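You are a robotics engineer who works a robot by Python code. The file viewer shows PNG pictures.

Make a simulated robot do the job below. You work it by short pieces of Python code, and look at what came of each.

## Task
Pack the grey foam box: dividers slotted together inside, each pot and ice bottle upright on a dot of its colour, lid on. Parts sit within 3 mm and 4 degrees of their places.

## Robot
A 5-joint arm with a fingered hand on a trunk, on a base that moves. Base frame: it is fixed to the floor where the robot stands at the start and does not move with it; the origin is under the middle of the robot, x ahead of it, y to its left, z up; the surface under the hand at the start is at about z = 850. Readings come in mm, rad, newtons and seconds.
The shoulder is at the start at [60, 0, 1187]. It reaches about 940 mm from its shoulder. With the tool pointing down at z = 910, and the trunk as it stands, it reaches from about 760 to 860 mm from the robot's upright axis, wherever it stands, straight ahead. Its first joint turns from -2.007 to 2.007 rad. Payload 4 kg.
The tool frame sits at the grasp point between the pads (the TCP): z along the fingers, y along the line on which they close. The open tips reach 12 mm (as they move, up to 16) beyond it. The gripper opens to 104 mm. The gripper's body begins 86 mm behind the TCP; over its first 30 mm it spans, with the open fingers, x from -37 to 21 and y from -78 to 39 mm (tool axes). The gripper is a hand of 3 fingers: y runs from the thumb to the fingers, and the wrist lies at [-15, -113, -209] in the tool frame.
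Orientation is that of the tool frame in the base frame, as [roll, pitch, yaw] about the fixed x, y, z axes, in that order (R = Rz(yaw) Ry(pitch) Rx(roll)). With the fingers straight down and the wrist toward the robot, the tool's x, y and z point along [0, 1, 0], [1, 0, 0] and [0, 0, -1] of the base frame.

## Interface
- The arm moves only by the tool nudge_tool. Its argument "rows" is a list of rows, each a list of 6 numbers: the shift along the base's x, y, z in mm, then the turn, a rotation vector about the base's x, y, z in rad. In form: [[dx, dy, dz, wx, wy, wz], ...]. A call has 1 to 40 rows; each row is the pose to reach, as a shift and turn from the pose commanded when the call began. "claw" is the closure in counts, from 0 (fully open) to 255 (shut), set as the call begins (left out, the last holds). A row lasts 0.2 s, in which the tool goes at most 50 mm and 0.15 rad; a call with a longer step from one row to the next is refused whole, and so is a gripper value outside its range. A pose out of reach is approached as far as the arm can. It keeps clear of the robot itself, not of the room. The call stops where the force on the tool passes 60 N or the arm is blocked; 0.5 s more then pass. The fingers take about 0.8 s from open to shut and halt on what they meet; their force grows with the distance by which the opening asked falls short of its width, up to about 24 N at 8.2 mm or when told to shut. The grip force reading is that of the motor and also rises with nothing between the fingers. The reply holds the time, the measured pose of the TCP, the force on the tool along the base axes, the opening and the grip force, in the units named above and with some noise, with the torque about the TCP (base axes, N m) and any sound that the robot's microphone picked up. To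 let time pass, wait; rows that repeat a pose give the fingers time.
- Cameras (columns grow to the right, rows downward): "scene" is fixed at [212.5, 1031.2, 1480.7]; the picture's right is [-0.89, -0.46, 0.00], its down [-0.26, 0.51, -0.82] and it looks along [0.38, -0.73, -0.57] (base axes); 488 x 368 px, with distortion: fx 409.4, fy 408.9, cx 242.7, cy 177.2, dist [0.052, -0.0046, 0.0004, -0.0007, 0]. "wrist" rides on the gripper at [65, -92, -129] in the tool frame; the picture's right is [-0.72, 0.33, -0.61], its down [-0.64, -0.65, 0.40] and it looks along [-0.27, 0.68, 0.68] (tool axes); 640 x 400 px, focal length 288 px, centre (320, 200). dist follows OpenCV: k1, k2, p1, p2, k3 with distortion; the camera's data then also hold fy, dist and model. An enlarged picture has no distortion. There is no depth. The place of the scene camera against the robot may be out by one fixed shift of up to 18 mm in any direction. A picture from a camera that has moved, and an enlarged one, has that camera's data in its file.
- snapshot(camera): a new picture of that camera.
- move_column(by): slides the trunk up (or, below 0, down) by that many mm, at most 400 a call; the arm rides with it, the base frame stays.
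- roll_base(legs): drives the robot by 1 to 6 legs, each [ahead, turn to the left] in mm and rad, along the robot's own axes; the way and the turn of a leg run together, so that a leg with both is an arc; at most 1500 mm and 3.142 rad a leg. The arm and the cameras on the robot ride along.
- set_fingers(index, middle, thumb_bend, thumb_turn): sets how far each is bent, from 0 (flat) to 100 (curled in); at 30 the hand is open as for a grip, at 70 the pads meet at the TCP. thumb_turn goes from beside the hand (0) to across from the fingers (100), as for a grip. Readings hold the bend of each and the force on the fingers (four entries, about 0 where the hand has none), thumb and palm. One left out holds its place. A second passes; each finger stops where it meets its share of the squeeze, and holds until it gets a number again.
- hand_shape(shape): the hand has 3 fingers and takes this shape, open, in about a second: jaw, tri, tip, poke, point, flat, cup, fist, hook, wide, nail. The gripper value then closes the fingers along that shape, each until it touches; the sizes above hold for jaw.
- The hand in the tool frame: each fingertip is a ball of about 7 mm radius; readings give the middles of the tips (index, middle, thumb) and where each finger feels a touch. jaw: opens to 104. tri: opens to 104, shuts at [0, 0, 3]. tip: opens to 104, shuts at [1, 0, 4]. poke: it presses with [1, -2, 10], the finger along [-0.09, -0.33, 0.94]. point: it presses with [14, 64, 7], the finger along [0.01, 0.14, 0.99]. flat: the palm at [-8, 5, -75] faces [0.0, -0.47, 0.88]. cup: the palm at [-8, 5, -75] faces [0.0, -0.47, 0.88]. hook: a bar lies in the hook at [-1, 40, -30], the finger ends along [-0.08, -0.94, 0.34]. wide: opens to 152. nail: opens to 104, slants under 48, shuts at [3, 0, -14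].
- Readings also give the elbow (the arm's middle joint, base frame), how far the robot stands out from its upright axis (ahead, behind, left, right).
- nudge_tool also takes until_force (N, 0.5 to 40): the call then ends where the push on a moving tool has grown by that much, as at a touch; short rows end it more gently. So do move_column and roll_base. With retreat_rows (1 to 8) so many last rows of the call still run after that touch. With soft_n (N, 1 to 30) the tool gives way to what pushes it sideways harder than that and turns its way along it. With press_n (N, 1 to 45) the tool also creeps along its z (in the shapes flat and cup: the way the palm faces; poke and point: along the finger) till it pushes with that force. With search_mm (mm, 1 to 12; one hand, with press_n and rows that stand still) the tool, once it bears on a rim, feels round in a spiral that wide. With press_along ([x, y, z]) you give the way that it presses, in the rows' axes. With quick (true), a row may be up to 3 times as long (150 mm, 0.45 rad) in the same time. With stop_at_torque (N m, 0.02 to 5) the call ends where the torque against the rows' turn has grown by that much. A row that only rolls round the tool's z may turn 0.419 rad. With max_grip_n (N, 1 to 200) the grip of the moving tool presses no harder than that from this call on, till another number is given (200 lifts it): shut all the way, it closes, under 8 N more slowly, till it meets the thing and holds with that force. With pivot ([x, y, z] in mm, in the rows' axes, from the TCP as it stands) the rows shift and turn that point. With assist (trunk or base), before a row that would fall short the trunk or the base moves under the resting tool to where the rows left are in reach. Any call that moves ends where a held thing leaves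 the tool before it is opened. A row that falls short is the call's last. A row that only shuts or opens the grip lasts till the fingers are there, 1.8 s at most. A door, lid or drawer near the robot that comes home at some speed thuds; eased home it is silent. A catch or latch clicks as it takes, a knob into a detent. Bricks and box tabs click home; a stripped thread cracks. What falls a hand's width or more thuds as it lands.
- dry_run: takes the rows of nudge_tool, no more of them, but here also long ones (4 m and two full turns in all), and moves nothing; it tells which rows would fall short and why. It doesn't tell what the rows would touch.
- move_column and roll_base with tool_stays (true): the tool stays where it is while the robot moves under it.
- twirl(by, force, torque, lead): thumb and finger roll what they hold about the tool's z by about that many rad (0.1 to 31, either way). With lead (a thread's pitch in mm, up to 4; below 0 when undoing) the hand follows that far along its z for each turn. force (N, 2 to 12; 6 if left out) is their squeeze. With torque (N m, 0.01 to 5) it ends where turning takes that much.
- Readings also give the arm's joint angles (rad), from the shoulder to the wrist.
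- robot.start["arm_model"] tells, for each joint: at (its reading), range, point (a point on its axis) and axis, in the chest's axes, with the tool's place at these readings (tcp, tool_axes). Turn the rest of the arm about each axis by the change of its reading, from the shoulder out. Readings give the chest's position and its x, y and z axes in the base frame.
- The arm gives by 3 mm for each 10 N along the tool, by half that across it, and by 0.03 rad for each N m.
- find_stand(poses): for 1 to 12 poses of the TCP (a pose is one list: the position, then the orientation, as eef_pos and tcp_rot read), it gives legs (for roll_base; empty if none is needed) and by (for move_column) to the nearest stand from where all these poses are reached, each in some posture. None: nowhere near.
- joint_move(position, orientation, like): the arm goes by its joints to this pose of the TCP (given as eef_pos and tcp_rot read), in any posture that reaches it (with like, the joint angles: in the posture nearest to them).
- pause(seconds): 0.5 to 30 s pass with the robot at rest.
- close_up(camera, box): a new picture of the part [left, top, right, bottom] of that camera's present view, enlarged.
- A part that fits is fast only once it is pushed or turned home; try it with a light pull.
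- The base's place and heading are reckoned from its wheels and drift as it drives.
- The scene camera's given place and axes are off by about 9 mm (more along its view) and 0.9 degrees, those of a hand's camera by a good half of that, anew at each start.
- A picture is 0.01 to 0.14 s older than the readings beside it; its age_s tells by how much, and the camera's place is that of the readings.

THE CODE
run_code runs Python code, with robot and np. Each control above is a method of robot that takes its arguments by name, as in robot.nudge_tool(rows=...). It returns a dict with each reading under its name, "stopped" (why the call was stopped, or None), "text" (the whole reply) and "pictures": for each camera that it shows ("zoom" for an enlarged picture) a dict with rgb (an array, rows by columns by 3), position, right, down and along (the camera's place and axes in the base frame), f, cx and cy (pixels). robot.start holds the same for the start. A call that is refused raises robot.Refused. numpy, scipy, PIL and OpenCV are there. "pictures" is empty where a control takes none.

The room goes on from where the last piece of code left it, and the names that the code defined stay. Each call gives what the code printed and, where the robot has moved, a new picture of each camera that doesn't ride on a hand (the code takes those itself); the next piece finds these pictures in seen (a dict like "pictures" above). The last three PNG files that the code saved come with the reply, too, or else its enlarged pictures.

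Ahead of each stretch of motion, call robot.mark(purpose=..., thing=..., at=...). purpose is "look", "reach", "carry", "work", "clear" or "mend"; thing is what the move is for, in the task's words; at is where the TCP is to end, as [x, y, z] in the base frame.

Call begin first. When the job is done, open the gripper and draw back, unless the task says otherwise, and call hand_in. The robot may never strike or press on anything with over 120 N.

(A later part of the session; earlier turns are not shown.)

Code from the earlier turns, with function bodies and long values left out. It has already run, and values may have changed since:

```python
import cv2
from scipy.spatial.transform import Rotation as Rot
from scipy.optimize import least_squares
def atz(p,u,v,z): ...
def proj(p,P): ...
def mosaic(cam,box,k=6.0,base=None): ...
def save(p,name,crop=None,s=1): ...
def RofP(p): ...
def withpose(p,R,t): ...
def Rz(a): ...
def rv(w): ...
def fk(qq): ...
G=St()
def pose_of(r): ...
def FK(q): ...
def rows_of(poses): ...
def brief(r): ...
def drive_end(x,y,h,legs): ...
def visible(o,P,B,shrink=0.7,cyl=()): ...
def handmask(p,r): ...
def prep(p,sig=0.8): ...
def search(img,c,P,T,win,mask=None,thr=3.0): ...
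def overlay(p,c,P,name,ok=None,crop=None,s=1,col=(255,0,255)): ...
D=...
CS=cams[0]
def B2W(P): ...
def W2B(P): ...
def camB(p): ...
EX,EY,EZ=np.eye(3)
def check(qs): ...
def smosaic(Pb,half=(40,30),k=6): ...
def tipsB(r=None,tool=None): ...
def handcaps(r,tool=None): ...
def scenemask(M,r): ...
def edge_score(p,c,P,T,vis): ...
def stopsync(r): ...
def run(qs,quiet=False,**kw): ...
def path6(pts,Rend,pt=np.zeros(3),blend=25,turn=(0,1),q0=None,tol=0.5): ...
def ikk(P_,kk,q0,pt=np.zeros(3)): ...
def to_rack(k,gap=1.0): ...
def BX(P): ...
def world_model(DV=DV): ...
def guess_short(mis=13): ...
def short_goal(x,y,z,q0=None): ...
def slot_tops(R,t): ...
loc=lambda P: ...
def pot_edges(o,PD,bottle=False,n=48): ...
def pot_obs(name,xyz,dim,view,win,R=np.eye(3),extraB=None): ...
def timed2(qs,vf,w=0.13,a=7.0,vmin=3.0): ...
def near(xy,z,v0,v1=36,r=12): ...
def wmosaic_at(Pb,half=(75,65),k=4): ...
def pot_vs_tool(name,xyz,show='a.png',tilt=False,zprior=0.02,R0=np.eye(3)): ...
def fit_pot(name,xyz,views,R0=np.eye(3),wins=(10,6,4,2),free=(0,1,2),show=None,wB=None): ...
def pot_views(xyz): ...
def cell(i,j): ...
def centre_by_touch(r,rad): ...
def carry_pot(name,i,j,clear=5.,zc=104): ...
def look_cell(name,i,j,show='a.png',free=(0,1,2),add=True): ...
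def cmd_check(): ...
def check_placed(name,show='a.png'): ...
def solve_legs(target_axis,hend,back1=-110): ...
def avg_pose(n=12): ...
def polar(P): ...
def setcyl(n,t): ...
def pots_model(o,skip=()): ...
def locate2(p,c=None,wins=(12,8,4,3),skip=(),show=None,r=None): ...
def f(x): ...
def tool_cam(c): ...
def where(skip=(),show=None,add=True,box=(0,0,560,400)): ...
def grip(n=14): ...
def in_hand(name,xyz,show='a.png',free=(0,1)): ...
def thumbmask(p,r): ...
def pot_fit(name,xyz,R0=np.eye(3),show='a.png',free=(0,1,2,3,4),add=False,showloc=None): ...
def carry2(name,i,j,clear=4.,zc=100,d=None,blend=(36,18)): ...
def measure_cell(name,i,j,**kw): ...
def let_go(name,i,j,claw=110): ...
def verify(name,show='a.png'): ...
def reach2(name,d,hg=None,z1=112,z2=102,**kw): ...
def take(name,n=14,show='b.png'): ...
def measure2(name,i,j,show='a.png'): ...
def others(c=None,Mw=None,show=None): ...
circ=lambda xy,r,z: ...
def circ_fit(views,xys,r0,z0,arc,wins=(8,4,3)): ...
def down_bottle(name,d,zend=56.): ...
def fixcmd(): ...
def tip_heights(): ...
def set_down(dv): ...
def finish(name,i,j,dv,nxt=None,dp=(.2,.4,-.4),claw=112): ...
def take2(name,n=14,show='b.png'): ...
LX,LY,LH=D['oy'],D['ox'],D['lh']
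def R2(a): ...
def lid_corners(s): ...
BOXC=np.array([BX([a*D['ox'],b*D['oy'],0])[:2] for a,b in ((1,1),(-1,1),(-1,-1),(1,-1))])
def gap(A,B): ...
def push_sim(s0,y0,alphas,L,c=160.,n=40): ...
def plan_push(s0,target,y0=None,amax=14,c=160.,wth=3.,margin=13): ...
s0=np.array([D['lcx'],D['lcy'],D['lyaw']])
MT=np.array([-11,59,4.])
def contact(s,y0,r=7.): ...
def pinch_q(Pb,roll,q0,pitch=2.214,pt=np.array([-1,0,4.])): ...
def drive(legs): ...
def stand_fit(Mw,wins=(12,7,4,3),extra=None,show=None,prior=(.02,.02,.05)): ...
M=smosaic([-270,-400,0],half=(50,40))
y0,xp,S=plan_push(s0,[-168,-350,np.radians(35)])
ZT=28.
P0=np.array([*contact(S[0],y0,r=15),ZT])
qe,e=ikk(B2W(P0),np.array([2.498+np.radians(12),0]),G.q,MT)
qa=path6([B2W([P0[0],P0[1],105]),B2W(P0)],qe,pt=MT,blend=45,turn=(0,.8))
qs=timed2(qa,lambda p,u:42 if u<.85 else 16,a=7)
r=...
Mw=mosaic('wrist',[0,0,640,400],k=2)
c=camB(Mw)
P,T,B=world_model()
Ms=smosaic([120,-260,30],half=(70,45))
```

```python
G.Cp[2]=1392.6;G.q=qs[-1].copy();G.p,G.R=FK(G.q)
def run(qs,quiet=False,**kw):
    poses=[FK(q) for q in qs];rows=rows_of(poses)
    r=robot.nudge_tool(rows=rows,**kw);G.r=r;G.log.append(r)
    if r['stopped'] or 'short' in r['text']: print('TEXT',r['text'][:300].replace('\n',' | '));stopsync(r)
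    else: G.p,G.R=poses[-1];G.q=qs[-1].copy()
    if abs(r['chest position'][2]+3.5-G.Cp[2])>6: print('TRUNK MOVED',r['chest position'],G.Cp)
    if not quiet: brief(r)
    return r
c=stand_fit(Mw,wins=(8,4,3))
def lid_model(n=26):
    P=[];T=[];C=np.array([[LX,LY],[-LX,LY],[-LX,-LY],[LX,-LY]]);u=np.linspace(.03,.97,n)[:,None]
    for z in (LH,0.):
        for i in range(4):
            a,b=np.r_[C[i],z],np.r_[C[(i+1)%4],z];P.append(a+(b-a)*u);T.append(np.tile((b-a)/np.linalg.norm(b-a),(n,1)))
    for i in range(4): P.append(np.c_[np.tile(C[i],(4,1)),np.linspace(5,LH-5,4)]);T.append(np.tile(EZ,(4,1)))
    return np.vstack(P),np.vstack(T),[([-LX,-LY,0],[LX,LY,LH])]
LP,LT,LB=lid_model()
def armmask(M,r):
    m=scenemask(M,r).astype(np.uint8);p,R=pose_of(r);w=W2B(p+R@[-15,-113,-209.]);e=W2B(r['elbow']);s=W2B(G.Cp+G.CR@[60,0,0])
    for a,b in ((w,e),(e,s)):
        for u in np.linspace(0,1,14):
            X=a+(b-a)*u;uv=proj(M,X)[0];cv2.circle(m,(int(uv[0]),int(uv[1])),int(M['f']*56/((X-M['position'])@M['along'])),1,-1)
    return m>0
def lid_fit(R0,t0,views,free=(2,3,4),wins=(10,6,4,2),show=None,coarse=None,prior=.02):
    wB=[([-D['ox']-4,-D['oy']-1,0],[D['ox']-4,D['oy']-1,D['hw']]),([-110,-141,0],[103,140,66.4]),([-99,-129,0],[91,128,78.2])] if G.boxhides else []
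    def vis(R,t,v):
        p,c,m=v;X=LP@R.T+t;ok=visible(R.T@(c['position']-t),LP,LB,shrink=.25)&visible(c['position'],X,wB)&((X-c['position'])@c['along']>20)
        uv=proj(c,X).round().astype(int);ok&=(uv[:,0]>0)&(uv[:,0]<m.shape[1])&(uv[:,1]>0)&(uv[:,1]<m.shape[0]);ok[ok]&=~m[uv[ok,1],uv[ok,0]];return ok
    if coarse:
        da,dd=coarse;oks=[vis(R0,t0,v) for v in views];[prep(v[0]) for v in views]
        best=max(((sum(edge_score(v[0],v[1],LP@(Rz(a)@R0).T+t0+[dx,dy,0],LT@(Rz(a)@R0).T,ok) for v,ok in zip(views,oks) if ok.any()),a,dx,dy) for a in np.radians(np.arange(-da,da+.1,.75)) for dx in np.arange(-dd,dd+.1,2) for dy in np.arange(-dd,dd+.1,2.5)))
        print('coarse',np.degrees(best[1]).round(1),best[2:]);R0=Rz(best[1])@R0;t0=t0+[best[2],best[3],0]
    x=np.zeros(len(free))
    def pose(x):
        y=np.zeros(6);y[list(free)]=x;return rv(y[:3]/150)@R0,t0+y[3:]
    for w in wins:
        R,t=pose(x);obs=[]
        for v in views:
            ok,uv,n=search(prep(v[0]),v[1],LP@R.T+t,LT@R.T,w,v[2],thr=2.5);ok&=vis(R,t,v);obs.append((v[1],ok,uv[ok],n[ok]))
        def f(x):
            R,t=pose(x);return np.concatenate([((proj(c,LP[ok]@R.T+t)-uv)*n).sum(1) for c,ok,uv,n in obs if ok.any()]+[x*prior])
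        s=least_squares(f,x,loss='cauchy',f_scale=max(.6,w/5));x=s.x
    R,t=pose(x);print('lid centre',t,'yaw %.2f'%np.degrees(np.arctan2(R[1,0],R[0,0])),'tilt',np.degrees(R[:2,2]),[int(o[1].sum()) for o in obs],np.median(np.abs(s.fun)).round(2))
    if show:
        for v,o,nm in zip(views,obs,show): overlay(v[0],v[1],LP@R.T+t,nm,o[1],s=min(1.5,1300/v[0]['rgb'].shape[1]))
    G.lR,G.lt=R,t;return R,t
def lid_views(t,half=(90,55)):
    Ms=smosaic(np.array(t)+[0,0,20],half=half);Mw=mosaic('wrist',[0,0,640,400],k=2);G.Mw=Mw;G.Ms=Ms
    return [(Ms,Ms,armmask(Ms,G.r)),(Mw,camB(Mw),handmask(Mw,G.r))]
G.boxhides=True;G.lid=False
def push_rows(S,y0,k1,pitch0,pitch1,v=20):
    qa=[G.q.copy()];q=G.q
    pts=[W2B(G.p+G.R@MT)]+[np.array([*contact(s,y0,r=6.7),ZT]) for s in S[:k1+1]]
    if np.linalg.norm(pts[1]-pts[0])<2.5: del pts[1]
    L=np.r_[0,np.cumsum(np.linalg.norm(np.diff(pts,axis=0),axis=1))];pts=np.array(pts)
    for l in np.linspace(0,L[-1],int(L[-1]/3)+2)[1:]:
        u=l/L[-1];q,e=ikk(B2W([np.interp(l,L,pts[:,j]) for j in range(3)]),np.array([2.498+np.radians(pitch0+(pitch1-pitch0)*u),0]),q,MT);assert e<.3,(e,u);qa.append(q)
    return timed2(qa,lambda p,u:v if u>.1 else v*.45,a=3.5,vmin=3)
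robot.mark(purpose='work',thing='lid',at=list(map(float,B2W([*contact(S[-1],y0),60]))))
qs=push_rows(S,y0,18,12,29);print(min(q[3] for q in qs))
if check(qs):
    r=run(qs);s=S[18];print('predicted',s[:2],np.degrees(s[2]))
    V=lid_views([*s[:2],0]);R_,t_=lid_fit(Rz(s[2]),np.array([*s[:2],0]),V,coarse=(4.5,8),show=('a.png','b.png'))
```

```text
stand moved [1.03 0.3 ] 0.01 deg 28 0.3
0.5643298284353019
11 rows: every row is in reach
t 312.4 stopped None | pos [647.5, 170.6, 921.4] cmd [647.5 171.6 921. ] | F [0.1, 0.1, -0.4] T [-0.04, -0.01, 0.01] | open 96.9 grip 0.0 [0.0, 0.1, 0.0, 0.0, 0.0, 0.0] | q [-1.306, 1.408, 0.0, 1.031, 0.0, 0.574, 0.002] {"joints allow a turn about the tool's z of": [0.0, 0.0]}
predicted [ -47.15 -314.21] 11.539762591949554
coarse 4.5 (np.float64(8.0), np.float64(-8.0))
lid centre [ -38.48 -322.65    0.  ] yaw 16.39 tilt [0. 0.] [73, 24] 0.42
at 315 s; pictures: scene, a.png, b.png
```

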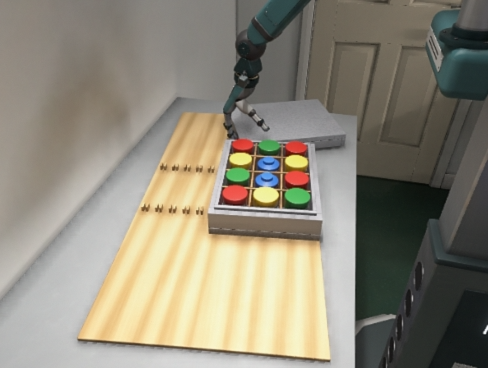

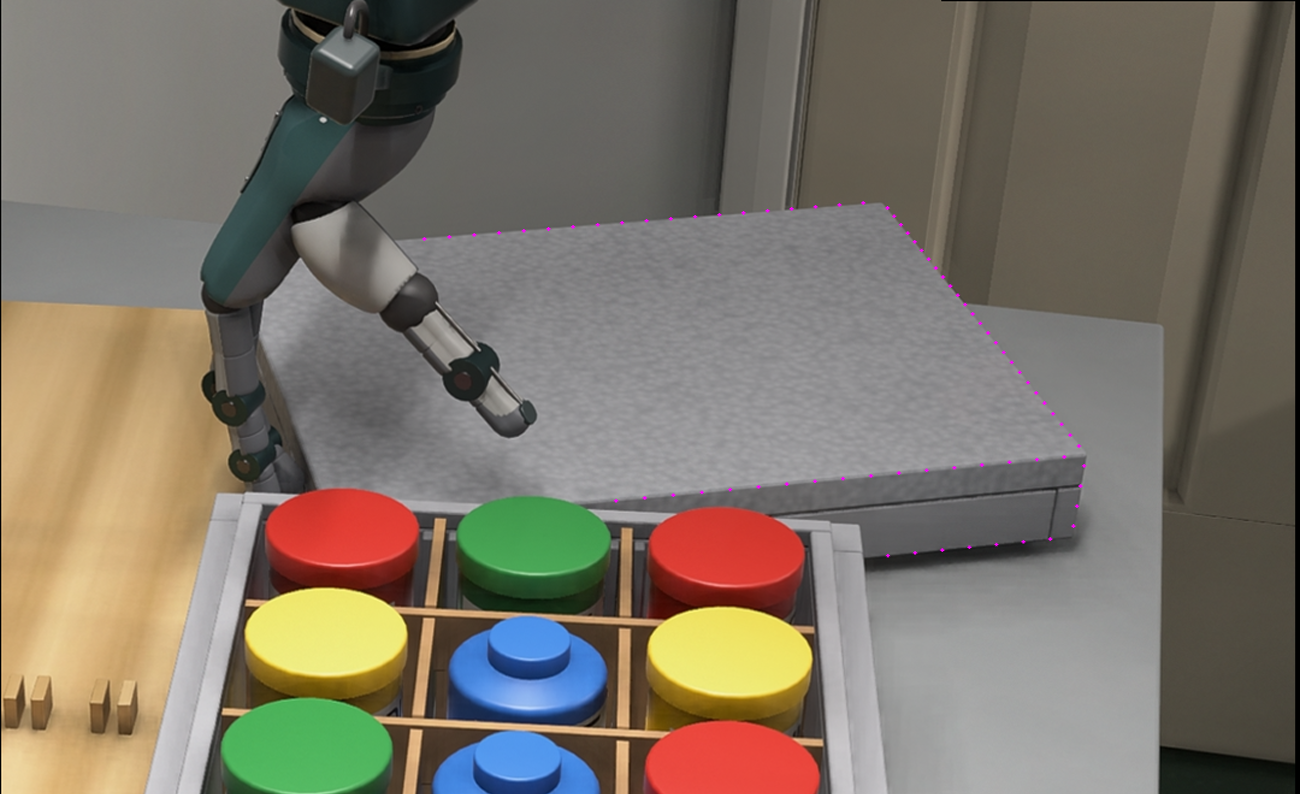

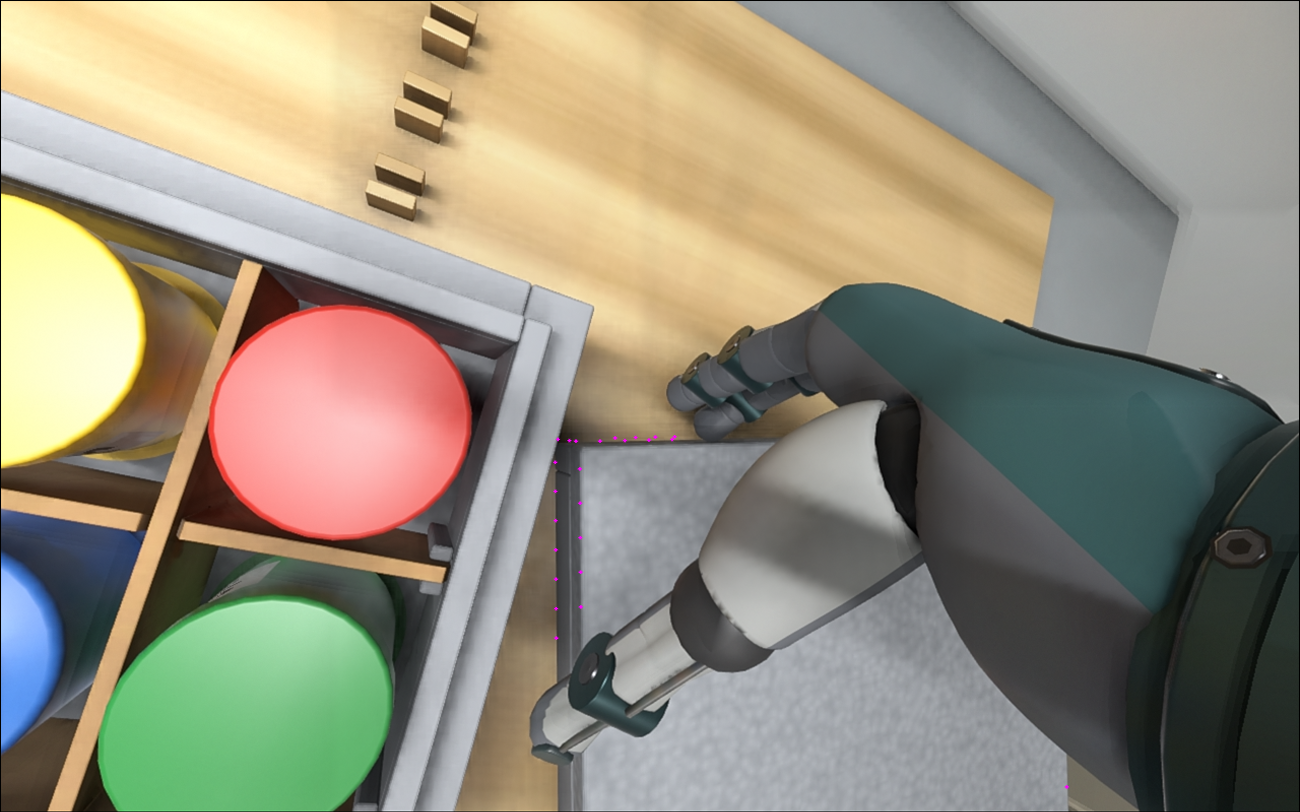

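```python
c=stand_fit(G.Mw,wins=(8,4,3),extra=None)
V[1]=(G.Mw,locate2(G.Mw),V[1][2]);R_,t_=lid_fit(R_,t_,V,free=(0,1,2,3,4,5),wins=(6,4,2),prior=.2);R_,t_=lid_fit(Rz(np.arctan2(R_[1,0],R_[0,0])),t_*[1,1,0],V,wins=(6,4,2))
s1=np.array([t_[0],t_[1],np.arctan2(R_[1,0],R_[0,0])]);m1=W2B(G.p+G.R@MT);print('middle tip in lid frame',R2(-s1[2])@(m1[:2]-s1[:2]),'gap to box',gap(lid_corners(s1),BOXC))
def follow(s0,y0,pts,c):
    """the lid behind a sticking point that goes through pts"""
    s=np.array(s0,float);p=np.array([LX+6.7,y0])
    for a,b in zip(pts,pts[1:]):
        for k in range(4):
            vp=R2(-s[2])@(b-a)/4;J=np.array([-p[1],p[0]]);v=np.linalg.solve(np.eye(2)+np.outer(J,J)/c**2,vp);w=J@v/c**2
            s[:2]+=R2(s[2])@v;s[2]+=w
    return s
pts=[contact(s,y0,6.7) for s in S[:19]]
for c_ in (160,140,130,120,110): s=follow(s0,y0,pts,c_);print(c_,s[:2],np.degrees(s[2]))
```

```text
stand moved [-0.88 -2.73] 0.16 deg 243 0.66
locate (246, 0.62) [  68.53 -115.97  228.31] moved [ 1.49 -0.94 -1.38]
lid centre [ -38.68 -322.14    0.28] yaw 16.51 tilt [-0.26 -0.08] [77, 25] 0.16
lid centre [ -38.56 -322.28    0.  ] yaw 16.51 tilt [0. 0.] [73, 26] 0.34
middle tip in lid frame [159.52  62.63] gap to box 12.102892708856604
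160 [ -47.4  -313.93] 11.41611257244611
140 [ -44.6  -317.97] 13.048539530627604
130 [ -43.02 -320.15] 13.944063595115617
120 [ -41.31 -322.42] 14.888590327118187
110 [ -39.49 -324.77] 15.875982313524476
at 315 s; pictures: none, as the robot has not moved
```

```python
def plan_push(s0,target,y0=None,amax=14,c=110.,wth=3.,margin=11):
    def cost(x):
        yy=x[0] if y0 is None else y0;S=push_sim(s0,yy,np.radians(x[2:]),x[1],c,n=20);g=np.array([gap(lid_corners(s),BOXC) for s in S])
        return np.r_[S[-1,0]-target[0],(S[-1,1]-target[1])*.5,np.degrees(S[-1,2]-target[2])*wth/3,3*np.maximum(0,margin-g),.25*x[2:],.3*np.diff(x[2:])]
    s=least_squares(cost,[20,max(20,s0[0]-target[0]),0,0,0,0],bounds=([-60,1]+[-amax]*4,[100,400]+[amax]*4))
    yy=s.x[0] if y0 is None else y0;S=push_sim(s0,yy,np.radians(s.x[2:]),s.x[1],c);return yy,s.x,S
TC=np.array([-284.,-460]);NF=np.array([-.9906,.1367]);NRr=np.array([-.1367,-.9906])
def pinch_room(s):
    """how far from the near corner the left long edge can be pinched, and the centre's margins"""
    C=lid_corners(s);e=(C[0]-C[1])/(2*LX);n=np.array([e[1],-e[0]]);best=None
    for a in range(20,200,2):
        P=C[1]+e*a;room=min(((P+n*13+e*k)-TC)@NF for k in (-17,17))
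        if room>=8: best=a
    return best,(-(s[:2]-TC)@NF).round(),(-(s[:2]-TC)@NRr).round()
for yy in (None,62.,30.):
  for tg in ((-168,-350,35),(-175,-355,40)):
    y1,x,S2=plan_push(s1,[tg[0],tg[1],np.radians(tg[2])],y0=yy);print(round(y1),x[1:].round(1),S2[-1,:2],np.degrees(S2[-1,2]).round(1),'gap',min(gap(lid_corners(s),BOXC) for s in S2).round(1),pinch_room(S2[-1]),lid_corners(S2[-1]).round().tolist())
```

```text
0 [133.3  -6.6  -9.6 -12.4 -11.8] [-167.75 -354.24] 33.7 gap 11.5 (84, np.float64(101.0), np.float64(121.0)) [[-107.0, -171.0], [-361.0, -340.0], [-229.0, -538.0], [25.0, -368.0]]
4 [141.6  -6.   -9.3 -13.6 -13.5] [-174.74 -359.63] 38.4 gap 11.0 (96, np.float64(95.0), np.float64(114.0)) [[-129.0, -172.0], [-368.0, -361.0], [-220.0, -547.0], [19.0, -358.0]]
62 [137.1  14.   14.    3.2 -14. ] [-153.65 -396.7 ] 46.3 gap 12.1 (62, np.float64(120.0), np.float64(81.0)) [[-134.0, -204.0], [-345.0, -425.0], [-173.0, -589.0], [38.0, -369.0]]
62 [145.5  14.   14.    0.7 -14. ] [-160.26 -402.  ] 49.7 gap 12.1 (72, np.float64(115.0), np.float64(74.0)) [[-152.0, -209.0], [-349.0, -441.0], [-168.0, -595.0], [29.0, -363.0]]
30 [136.3  14.    7.7  -8.6 -14. ] [-165.1  -371.83] 36.1 gap 12.1 (78, np.float64(106.0), np.float64(104.0)) [[-112.0, -186.0], [-358.0, -366.0], [-218.0, -558.0], [28.0, -378.0]]
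30 [144.1  13.4   5.5 -10.9 -14. ] [-172.23 -375.18] 40.1 gap 12.1 (92, np.float64(99.0), np.float64(99.0)) [[-132.0, -186.0], [-365.0, -383.0], [-212.0, -564.0], [21.0, -368.0]]
at 315 s; pictures: none, as the robot has not moved
```

```python
y1,x,S2=plan_push(s1,[-172,-358,np.radians(37)],y0=8.);print(x.round(1),S2[-1,:2],np.degrees(S2[-1,2]),pinch_room(S2[-1]))
def push_rows2(pre,S,y0,k1,pitch0,pitch1,v=20):
    pts=[W2B(G.p+G.R@MT)]+[np.array([*p,ZT]) for p in pre]+[np.array([*contact(s,y0,r=6.7),ZT]) for s in S[:k1+1]]
    if not pre and np.linalg.norm(pts[1]-pts[0])<2.5: del pts[1]
    pts=np.array(pts);L=np.r_[0,np.cumsum(np.linalg.norm(np.diff(pts,axis=0),axis=1))];qa=[G.q.copy()];q=G.q
    for l in np.linspace(0,L[-1],int(L[-1]/2)+2)[1:]:
        u=l/L[-1];q,e=ikk(B2W([np.interp(l,L,pts[:,j]) for j in range(3)]),np.array([2.498+np.radians(pitch0+(pitch1-pitch0)*u),0]),q,MT);assert e<.3,(e,u);qa.append(q)
    u0=L[len(pre)+1]/L[-1] if pre else -1
    return timed2(qa,lambda p,u:7 if abs(u-u0)<.04 else v,a=4,vmin=3)
pre=[contact(s1,54,r=12),contact(s1,14,r=12)]
qs=push_rows2(pre,S2,y1,24,29,35)
if check(qs):
    r=run(qs);s=S2[24];print('predicted',s[:2],np.degrees(s[2]))
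    V=lid_views([*s[:2],0]);V[1]=(G.Mw,locate2(G.Mw),V[1][2]);R_,t_=lid_fit(Rz(s[2]),np.array([*s[:2],0]),V,coarse=(4.5,8),wins=(12,8));R_,t_=lid_fit(R_,t_,V,free=(0,1,2,3,4,5),wins=(10,6,4,2),prior=.05,show=('a.png','b.png'))
```

```text
[ 20.  139.3  -3.9  -6.8 -10.5 -10.7] [-171.56 -362.88] 36.084592191788936 (90, np.float64(98.0), np.float64(112.0))
14 rows: every row is in reach
t 319.9 stopped None | pos [603.7, 101.1, 925.2] cmd [602.1 101.2 926. ] | F [-0.2, -0.3, 0.3] T [0.07, 0.01, 0.03] | open 96.9 grip 0.1 [0.0, 0.1, 0.0, 0.1, 0.0, 0.0] | q [-1.18, 1.353, 0.0, 1.157, 0.0, 0.611, 0.003] {"joints allow a turn about the tool's z of": [0.0, 0.0]}
predicted [-119.51 -343.09] 26.658120511457206
locate (231, 0.63) [  25.35 -168.4   234.9 ] moved [ 2.26  1.56 -0.13]
coarse 4.5 (np.float64(2.0), np.float64(-8.0))
lid centre [-116.46 -350.69    0.  ] yaw 31.75 tilt [0. 0.] [74, 27] 2.17
lid centre [-109.49 -356.63   -2.66] yaw 32.28 tilt [-1.9  -1.23] [115, 31] 0.3
at 322 s; pictures: scene, a.png, b.png
```

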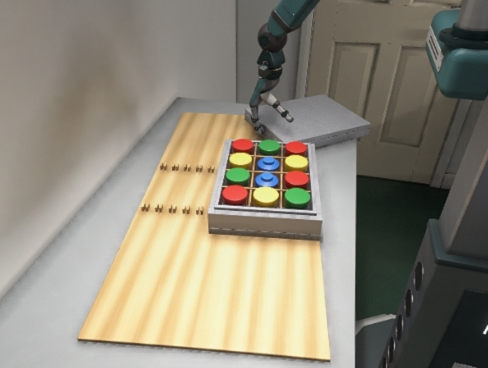

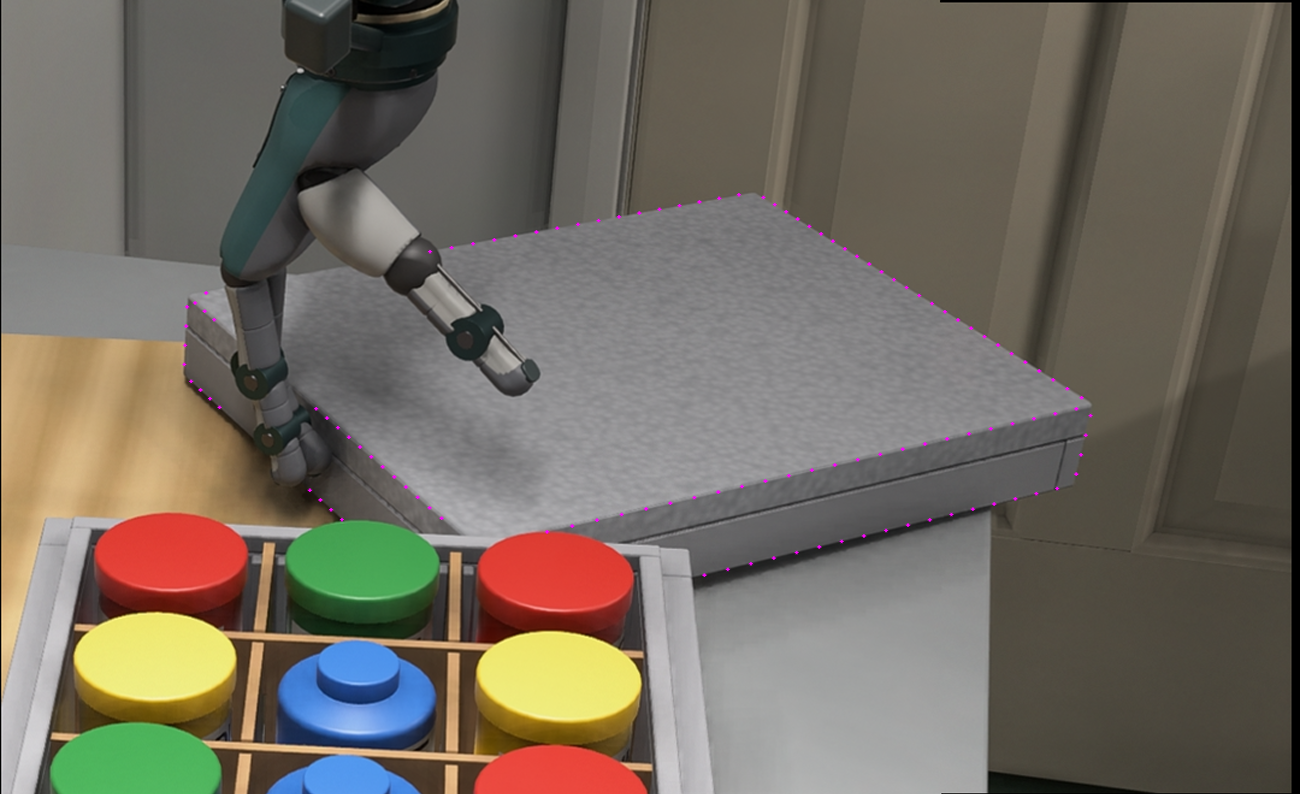

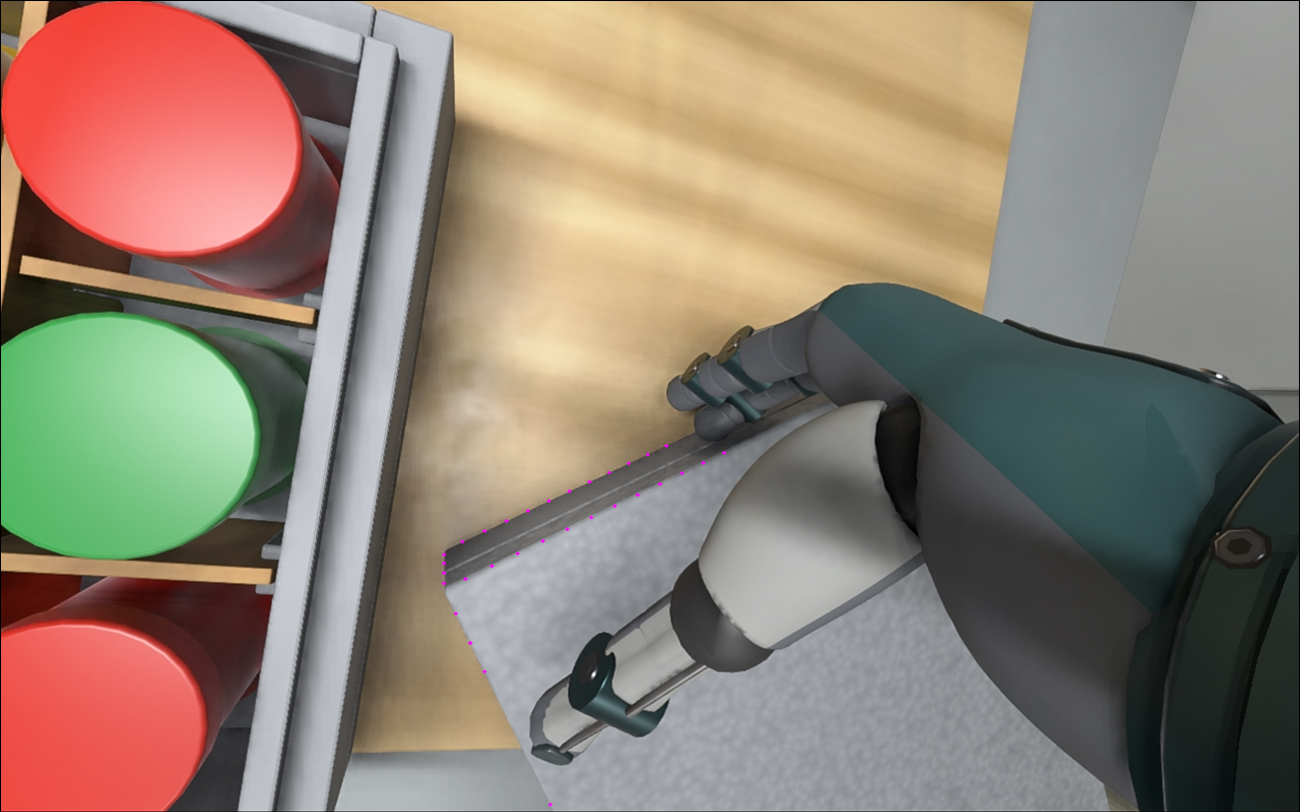

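```python
s2=np.array([t_[0],t_[1],np.arctan2(R_[1,0],R_[0,0])]);m2=R_.T@(W2B(G.p+G.R@MT)-t_);print('middle tip in lid frame',m2)
def push_sim2(s0,y0,a,L,c=110.,bias=.0012,n=20):
    s=np.array(s0,float);S=[s.copy()]
    for k in range(n):
        w=(y0*np.cos(a)-LX*np.sin(a))/c**2+bias;ds=L/n;s[:2]+=R2(s[2]+w*ds/2)@[-np.cos(a),-np.sin(a)]*ds;s[2]+=w*ds;S.append(s.copy())
    return np.array(S)
def chord(s):
    C=lid_corners(s)
    def cross(a,b,n): u=((TC-a)@n)/((b-a)@n);return a+(b-a)*u
    A=cross(C[0],C[1],NF);B_=cross(C[3],C[2],NRr);e=(B_-A)/np.linalg.norm(B_-A);n=np.array([-e[1],e[0]]);no=R2(s[2])@[-1,0]
    return round((s[:2]-A)@n),round((TC-C[1])@no,1)
for a in (-8,-14,-18):
    for L in (42,50):
        S3=push_sim2(s2,m2[1],np.radians(a),L);print(a,L,S3[-1,:2],np.degrees(S3[-1,2]).round(1),pinch_room(S3[-1]),chord(S3[-1]),min(gap(lid_corners(s),BOXC) for s in S3).round(1),contact(S3[-1],m2[1])-contact(S3[0],m2[1]))
```

```text
middle tip in lid frame [159.06   9.19  24.38]
-8 42 [-146.28 -376.81] 41.2 (54, np.float64(125.0), np.float64(101.0)) (42, np.float64(5.9)) 21.4 [-52.77  -1.15]
-8 50 [-152.91 -381.29] 42.9 (64, np.float64(119.0), np.float64(96.0)) (35, np.float64(-2.9)) 21.4 [-62.77  -2.3 ]
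-14 42 [-147.71 -373.87] 44.3 (56, np.float64(123.0), np.float64(104.0)) (44, np.float64(5.2)) 21.4 [-60.37   7.74]
-14 50 [-154.54 -378.04] 46.6 (68, np.float64(117.0), np.float64(99.0)) (36, np.float64(-4.0)) 21.4 [-71.99   7.78]
-18 42 [-148.53 -371.84] 46.3 (58, np.float64(122.0), np.float64(106.0)) (44, np.float64(4.9)) 20.6 [-65.38  13.47]
-18 50 [-155.49 -375.79] 48.9 (70, np.float64(116.0), np.float64(101.0)) (36, np.float64(-4.6)) 20.6 [-78.1  14.2]
at 322 s; pictures: none, as the robot has not moved
```

```python
S3=push_sim2(s2,m2[1],np.radians(-14),47)
off=W2B(G.p+G.R@MT)[:2]-contact(S3[0],m2[1],6.7);print(off)
S3[:,:2]+=off
qs=push_rows2([],S3,m2[1],20,35,37,v=13)
if check(qs):
    r=run(qs);s=S3[-1];print('predicted',s[:2],np.degrees(s[2]))
    Rp=R_@Rz(s[2]-s2[2]);V=lid_views([*s[:2],0]);V[1]=(G.Mw,locate2(G.Mw),V[1][2]);R_,t_=lid_fit(Rp,np.array([*s[:2],-4]),V,coarse=(6,10),wins=(12,8));R_,t_=lid_fit(R_,t_,V,free=(0,1,2,3,4,5),wins=(12,8,6,4,2),prior=.05,show=('a.png','b.png'))
    s3=np.array([t_[0],t_[1],np.arctan2(R_[1,0],R_[0,0])]);print(pinch_room(s3),chord(s3))
```

```text
[-1.03 -0.66]
7 rows: every row is in reach
t 325.9 stopped None | pos [539.6, 81.6, 927.8] cmd [539.2  81.9 927.6] | F [-0.4, 0.3, -0.5] T [0.02, 0.0, 0.02] | open 96.9 grip 0.0 [0.0, 0.2, 0.0, 0.1, 0.0, 0.0] | q [-1.127, 1.241, 0.0, 1.435, 0.0, 0.473, 0.0] {"joints allow a turn about the tool's z of": [0.0, 0.0]}
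predicted [-153.02 -377.11] 45.70398319132647
locate (233, 0.44) [ -35.54 -165.3   237.06] moved [-0.51  0.22  0.03]
coarse -1.5 (np.float64(-2.0), np.float64(2.5))
lid centre [-154.79 -373.2    -4.  ] yaw 43.89 tilt [-1.94 -1.17] [134, 35] 1.14
lid centre [-154.99 -373.44   -3.39] yaw 43.87 tilt [-1.9  -0.66] [133, 35] 0.28
(68, np.float64(116.0), np.float64(103.0)) (37, np.float64(0.5))
at 328 s; pictures: scene, a.png, b.png
```

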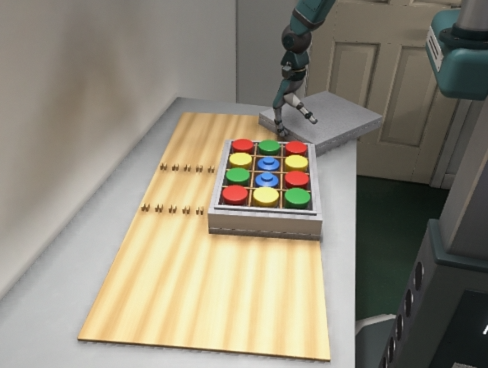

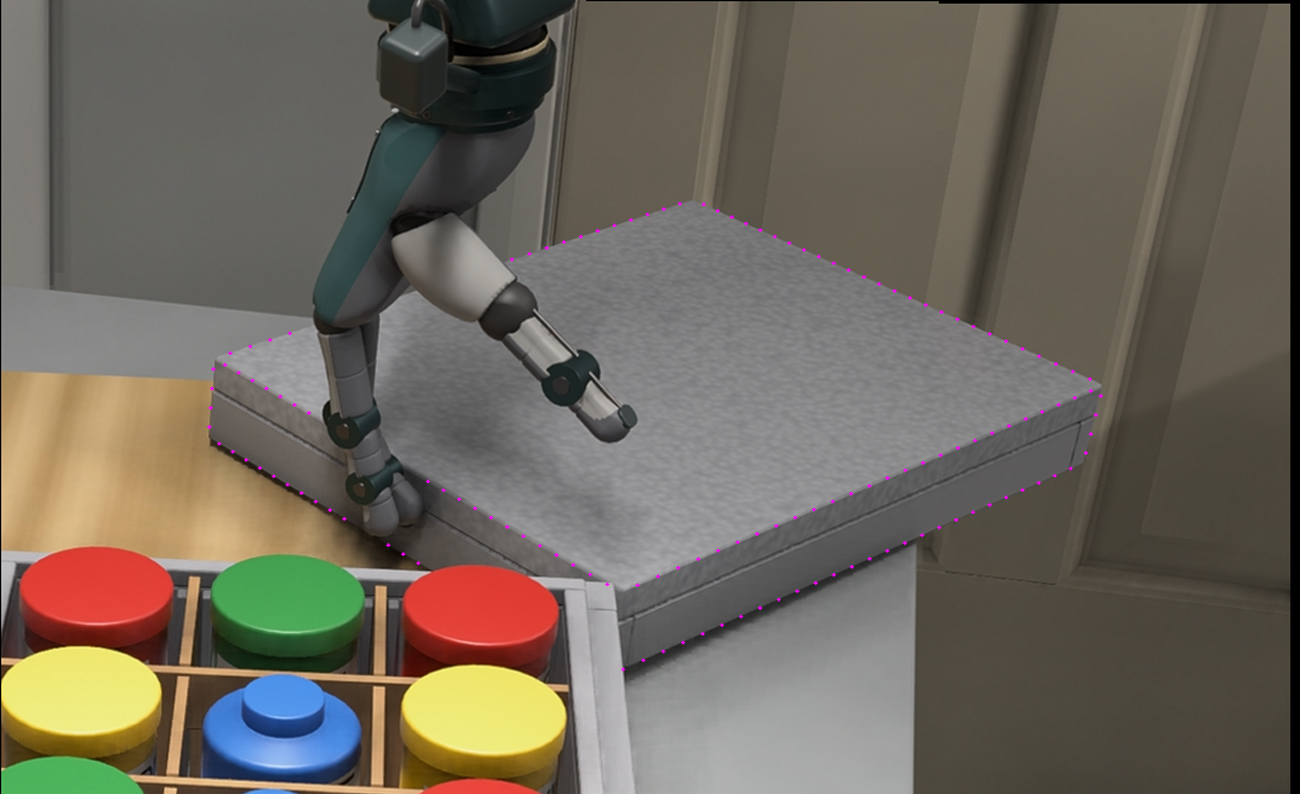

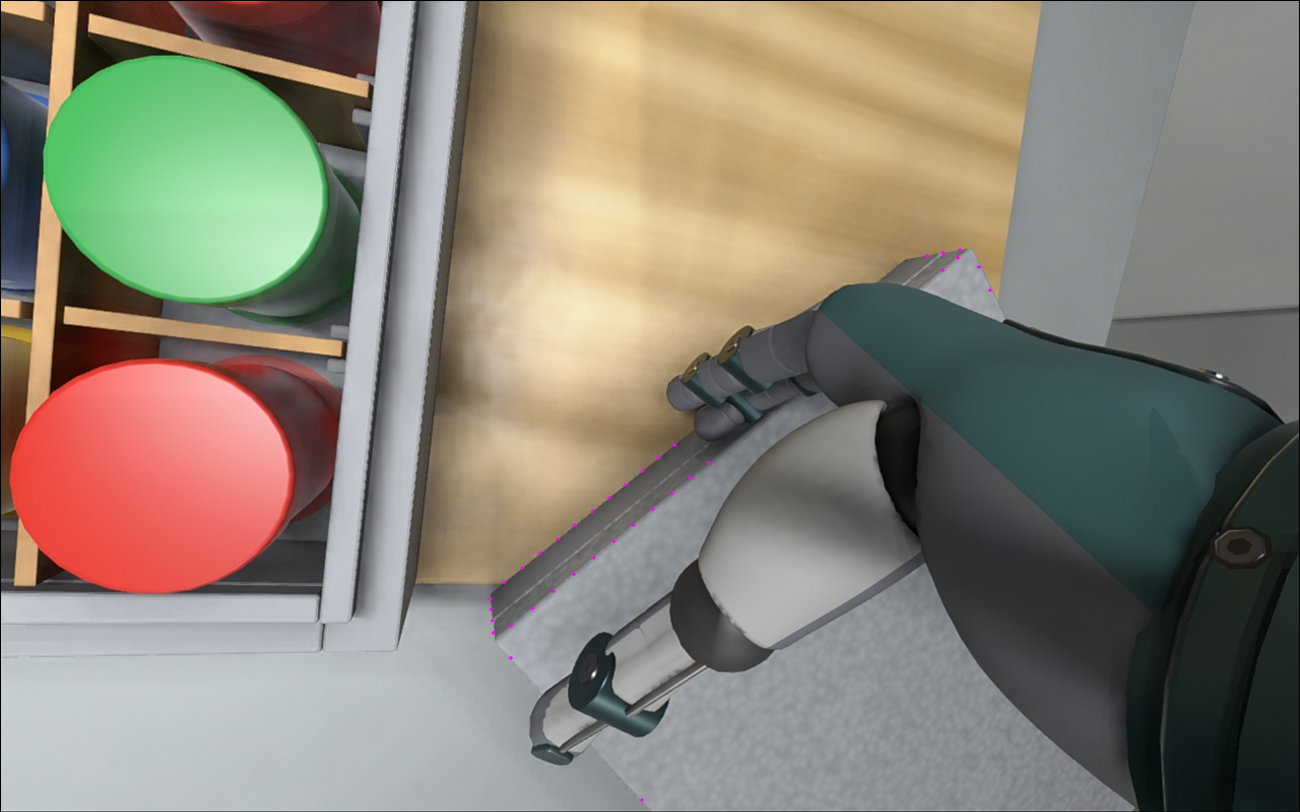

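```python
PP=np.array([-2.,0,4.]);SP=60.
def pinch_pose(lR,lt,back=0.,s=SP,depth=5.5,roll=2.97,q0=None,d=np.zeros(3)):
    P=lt+lR@[-LX+s,LY-depth,LH/2]-d;q=np.array([-.6,1.7,0,1.9,0,-1.4,roll]) if q0 is None else q0;pit=2.214
    for k in range(4):
        q,e=ikk(B2W(P),np.array([pit,roll]),q,PP);z=G.Rb.T@FK(q)[1][:,2];pit+=np.arcsin(z@lR[:,2])
    if back: q,e=ikk(B2W(P-z*back),np.array([pit,roll]),q,PP)
    assert e<.1;return q,P,z
qp,Pp,zp=pinch_pose(G.lR,G.lt);q_pre,_,_=pinch_pose(G.lR,G.lt,back=36);Rp=G.Rb.T@FK(qp)[1]
print(Pp,zp,np.degrees(np.arctan2(zp[1],zp[0])),qp,q_pre,'lid normal in tool',Rp.T@G.lR[:,2])
for tip in ([6,27,4],[-11,25,4],[0,-26,3.3]):
    X=W2B(FK(qp)[0]+FK(qp)[1]@np.array(tip,float));print('tip in lid',(G.lR.T@(X-G.lt))-[-LX,LY,0],'beyond table edge %.1f'%((X[:2]-TC)@NF))
n_far=G.lR[:,0]*[1,1,0];p0=W2B(G.p+G.R@PP);pre=W2B(FK(q_pre)[0]+FK(q_pre)[1]@PP)
pts=[p0+n_far*7+[0,0,6],p0+n_far*9+[0,0,85],np.array([-250,-290,140.]),pre-zp*14+[0,0,95],pre-zp*14,pre]
qa=path6([B2W(p) for p in pts],q_pre,pt=PP,blend=[5,40,50,40,12],turn=(.1,.8))
qs=timed2(qa,lambda p,u:40 if u<.9 else 14,w=.142,a=7)
low=[]
for q in qs:
    tool=FK(q);caps=handcaps({'fingertips':[[6,59,3],[-11,59,4],[0,-60,2]]},tool);dl=[]
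    for X,rad in caps:
        Y=G.lR.T@(X-G.lt);dlid=np.linalg.norm(np.maximum(np.abs(Y-[0,0,LH/2])-[LX,LY,LH/2],0))-rad
        dtab=np.linalg.norm([max((X[:2]-TC)@NF,0),max(X[2]+6,0)])-rad;dbox=np.linalg.norm(np.maximum(np.abs(X-[-4,-1,39])-[119,153,39.5],0))-rad;dl.append([dlid,dtab,dbox])
    low.append(np.min(dl,0))
print(np.round(low).T);print([round(max(q[3] for q in qs),2),round(min(q[5] for q in qs),2)]);check(qs)
```

```text
[-300.71 -356.05   10.94] [ 0.53 -0.85  0.01] -57.75696622949509 [-0.61  1.68  0.    1.89  0.   -1.36  2.97] [-0.6   1.72  0.    1.95  0.   -1.46  2.97] lid normal in tool [ 0.17 -0.99 -0.  ]
tip in lid [47.84 -3.   -6.09] beyond table edge 39.5
tip in lid [64.45 -6.41 -7.03] beyond table edge 26.5
tip in lid [62.56 -5.32 44.71] beyond table edge 30.1
[[  0.   4.  18.  41.  57.  65.  67.  69.  70.  70.  71.  71.  70.  70.  68.  67.  65.  62.  60.  57.  53.  50.  47.  44.  41.  38.  35.  33.  30.
   30.  32.  32.  36.  42.  43.  39.]
 [ 27.  40.  59.  84. 102. 109. 111. 112. 112. 112. 112. 112. 111. 110. 108. 106. 104. 101.  98.  95.  91.  87.  83.  80.  76.  72.  69.  67.  63.
   58.  52.  51.  51.  51.  46.  42.]
 [ 36.  43.  58.  75.  89.  96.  96.  96.  95.  96.  96.  98. 100. 102. 106. 111. 117. 123. 131. 139. 148. 157. 167. 178. 189. 199. 202. 206. 212.
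  218. 221. 221. 221. 221. 220. 219.]]
[np.float64(2.38), np.float64(-1.54)]
36 rows: would fall short: row 28 (row 28: the arm can't take that pose from this posture; short by 16.0 mm and 6.161 rad; another posture of the arm reaches the last pose; with assist the robot looks for a place from which the rows are in reach)
at 330 s; pictures: scene
```

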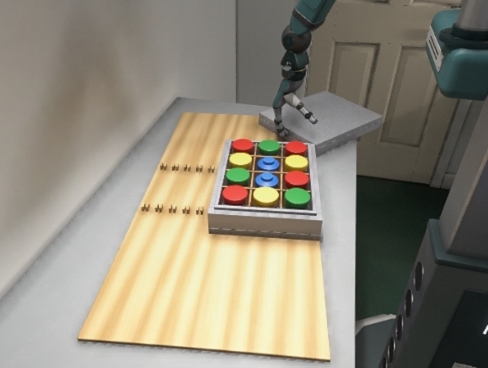

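```python
seen_=set()
for l in G.log:
    b=tuple(l.get('bend',()))
    if b and (b[3]!=100 or l.get('shape')!='jaw') and b not in seen_:
        seen_.add(b);print(round(l['time']),l.get('shape'),b,l['fingertips'],l.get('finger forces'))
def rows_of(poses):
    out=[];prev=np.zeros(3)
    for p,R in poses:
        w=Rot.from_matrix(R@G.R.T).as_rotvec();a=np.linalg.norm(w)
        if a>1e-6:
            alt=w*(a-2*np.pi)/a
            if np.linalg.norm(alt-prev)<np.linalg.norm(w-prev): w=alt
        prev=w;out.append(list(map(float,np.r_[p-G.p,w])))
    return out
rows=np.array(rows_of([FK(q) for q in qs]));print(np.linalg.norm(np.diff(rows[:,3:],axis=0),axis=1).round(3),np.linalg.norm(rows[-1,3:]))
check(qs)
```

```text
49 nail (73.0, 93.0, 50.0, 100.0) [[3.4, 14.1, -14.0], [-9.1, -4.6, -46.7], [3.8, -15.1, -15.0]] [0.0, 0.0, 0.0, 0.0, 0.1, 0.0]
53 fingers (73.0, 93.0, 72.0, 100.0) [[2.6, 14.8, -13.4], [-9.1, -4.6, -46.7], [-0.3, -4.8, 1.2]] [0.1, 0.0, 0.0, 0.0, 0.1, 0.0]
58 fingers (73.0, 93.0, 77.0, 100.0) [[2.7, 16.6, -13.2], [-9.1, -4.6, -46.7], [1.6, 1.1, -1.4]] [1.6, 0.0, 0.0, 0.0, 1.5, 0.0]
59 fingers (72.0, 93.0, 82.0, 100.0) [[2.3, 17.8, -12.7], [-9.1, -4.6, -46.7], [3.2, 5.0, -1.1]] [7.1, 0.1, 0.1, 0.0, 9.0, 0.0]
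62 fingers (71.0, 93.0, 84.0, 100.0) [[2.0, 18.9, -12.3], [-9.1, -4.6, -46.7], [2.3, 5.8, -2.0]] [7.4, 0.0, 0.1, 0.0, 7.2, 0.0]
71 fingers (71.0, 93.0, 68.0, 100.0) [[2.4, 18.8, -13.2], [-9.1, -4.6, -46.7], [0.3, -11.3, 3.7]] [0.0, 0.0, 0.0, 0.0, 0.0, 0.0]
76 fingers (71.0, 93.0, 69.0, 100.0) [[2.4, 18.8, -13.2], [-9.1, -4.6, -46.7], [-0.4, -11.2, 3.2]] [0.0, 0.0, 0.0, 0.0, 0.1, 0.0]
78 nail (74.0, 93.0, 50.0, 100.0) [[3.0, 10.6, -13.5], [-9.1, -4.6, -46.7], [2.9, -11.4, -14.5]] [0.0, 0.0, 0.0, 0.1, 0.1, 0.0]
80 fingers (74.0, 93.0, 66.0, 100.0) [[3.4, 12.0, -13.6], [-9.1, -4.6, -46.7], [1.6, -7.1, -0.9]] [0.1, 0.0, 0.0, 0.0, 0.0, 0.0]
81 fingers (74.0, 93.0, 47.0, 100.0) [[3.4, 12.0, -13.6], [-9.1, -4.6, -46.7], [0.6, -12.2, 1.8]] [0.0, 0.0, 0.0, 0.0, 0.0, 0.0]
82 fingers (74.0, 93.0, 48.0, 100.0) [[3.4, 12.0, -13.6], [-9.1, -4.6, -46.7], [-0.5, -12.9, 2.2]] [0.0, 0.0, 0.0, 0.0, 0.0, 0.1]
83 fingers (73.0, 93.0, 79.0, 100.0) [[2.9, 14.2, -12.6], [-9.1, -4.6, -46.7], [2.3, 1.5, -0.6]] [5.4, 0.1, 0.0, 0.0, 10.0, 0.0]
88 fingers (72.0, 93.0, 85.0, 100.0) [[1.6, 16.7, -10.8], [-9.1, -4.6, -46.7], [12.1, 5.6, -2.5]] [7.2, 0.0, 0.1, 0.0, 7.3, 0.0]
94 fingers (72.0, 93.0, 67.0, 100.0) [[1.6, 16.7, -10.8], [-9.1, -4.6, -46.7], [-0.1, -13.2, 4.4]] [0.0, 0.0, 0.0, 0.0, 0.1, 0.0]
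100 fingers (73.0, 93.0, 66.0, 100.0) [[3.3, 15.8, -13.4], [-9.1, -4.6, -46.7], [2.5, -5.8, -2.0]] [0.0, 0.0, 0.0, 0.0, 0.1, 0.0]
102 fingers (73.0, 93.0, 47.0, 100.0) [[3.3, 15.8, -13.4], [-9.1, -4.6, -46.7], [1.3, -13.3, 1.6]] [0.0, 0.0, 0.1, 0.0, 0.5, 0.0]
112 fingers (72.0, 93.0, 84.0, 100.0) [[2.6, 19.0, -13.0], [-9.1, -4.6, -46.7], [4.8, 6.1, -0.8]] [6.2, 0.1, 0.1, 0.0, 6.9, 0.0]
114 fingers (71.0, 93.0, 70.0, 100.0) [[2.6, 19.0, -13.0], [-9.1, -4.6, -46.7], [-1.6, -13.9, 4.7]] [0.0, 0.0, 0.1, 0.0, 0.1, 0.1]
121 jaw (46.0, 45.0, 45.0, 99.0) [[6.2, 39.5, 3.0], [-10.3, 39.0, 4.5], [0.5, -38.8, 3.2]] [0.0, 0.0, 0.0, 0.0, 0.0, 0.1]
306 jaw (31.0, 30.0, 33.0, 97.0) [[6.4, 59.1, 2.0], [-10.5, 57.7, 3.8], [-0.2, -58.9, 1.8]] [0.0, 0.1, 0.1, 0.1, 0.0, 0.1]
[0.01 0.   0.04 0.13 0.14 0.14 0.14 0.14 0.14 0.14 0.14 0.14 0.14 0.14 0.14 0.14 0.14 0.14 0.14 0.14 0.14 0.14 0.14 0.14 0.15 0.15 0.15 0.15 0.09
 0.01 0.   0.   0.   0.   0.  ] 3.455797407368232
36 rows: every row is in reach
at 332 s; pictures: scene
```

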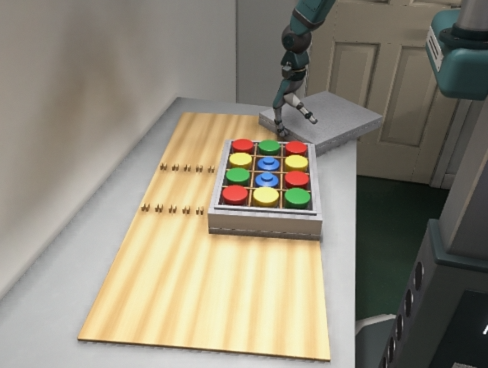

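```python
SP=66.
qp,Pp,zp=pinch_pose(G.lR,G.lt,s=SP,roll=2.98);q_pre,_,_=pinch_pose(G.lR,G.lt,back=36,s=SP,roll=2.98);pre=W2B(FK(q_pre)[0]+FK(q_pre)[1]@PP)
pts=[p0+n_far*7+[0,0,6],p0+n_far*9+[0,0,85],np.array([-250,-290,140.]),pre-zp*14+[0,0,95],pre-zp*14,pre]
qa=path6([B2W(p) for p in pts],q_pre,pt=PP,blend=[5,40,50,40,12],turn=(.1,.86))
qs=timed2(qa,lambda p,u:40 if u<.93 else 16,w=.135,a=8)
rows=np.array(rows_of([FK(q) for q in qs]));print(np.linalg.norm(np.diff(rows[:,3:],axis=0),axis=1).max())
def clear_of(qs,tips=[[6,39,3],[-11,39,4],[0,-40,2]]):
    low=[]
    for q in qs:
        dl=[]
        for X,rad in handcaps({'fingertips':tips},FK(q)):
            Y=G.lR.T@(X-G.lt);dl.append([np.linalg.norm(np.maximum(np.abs(Y-[0,0,LH/2])-[LX,LY,LH/2],0))-rad,np.linalg.norm([max((X[:2]-TC)@NF,0),max(X[2]+6,0)])-rad,np.linalg.norm(np.maximum(np.abs(X-[-4,-1,39])-[119,153,39.5],0))-rad])
        low.append(np.min(dl,0))
    return np.round(low).T
print(clear_of(qs,[[6,59,3],[-11,59,4],[0,-60,2]]))
robot.mark(purpose='reach',thing='lid',at=list(map(float,FK(qp)[0])))
if len(qs)<=40 and check(qs):
    r=run(qs)
    V=lid_views(G.lt,half=(90,55));Mw=G.Mw;overlay(Mw,camB(Mw),LP@G.lR.T+G.lt,'a.png');overlay(G.Ms,G.Ms,np.vstack([LP@G.lR.T+G.lt,tipsB()]),'b.png',s=1.2)
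```

```text
0.14673875408189538
[[  1.   5.  23.  46.  61.  66.  67.  69.  69.  70.  71.  71.  70.  70.  69.  67.  66.  63.  61.  58.  54.  51.  48.  45.  43.  40.  38.  36.  33.
   32.  32.  34.  41.  43.  39.]
 [ 28.  42.  64.  91. 105. 110. 111. 111. 112. 112. 112. 112. 111. 110. 108. 107. 104. 102.  99.  96.  92.  88.  85.  81.  78.  75.  72.  69.  64.
   57.  48.  47.  47.  43.  38.]
 [ 36.  44.  62.  78.  93.  98.  97.  97.  97.  98.  99. 100. 102. 105. 109. 114. 120. 126. 133. 141. 150. 159. 169. 179. 189. 200. 210. 212. 215.
  217. 217. 217. 217. 216. 214.]]
35 rows: every row is in reach
t 339.6 stopped None | pos [361.8, -108.6, 871.5] cmd [ 359.7 -108.   871.7] | F [1.2, 0.1, -0.1] T [0.03, 0.0, 0.01] | open 96.9 grip 0.1 [0.0, 0.1, 0.0, 0.1, 0.0, 0.0] | q [-0.62, 1.717, 0.0, 1.951, 0.0, -1.48, 2.985] {"joints allow a turn about the tool's z of": [0.0, 0.0]}
at 342 s; pictures: scene, a.png, b.png
```

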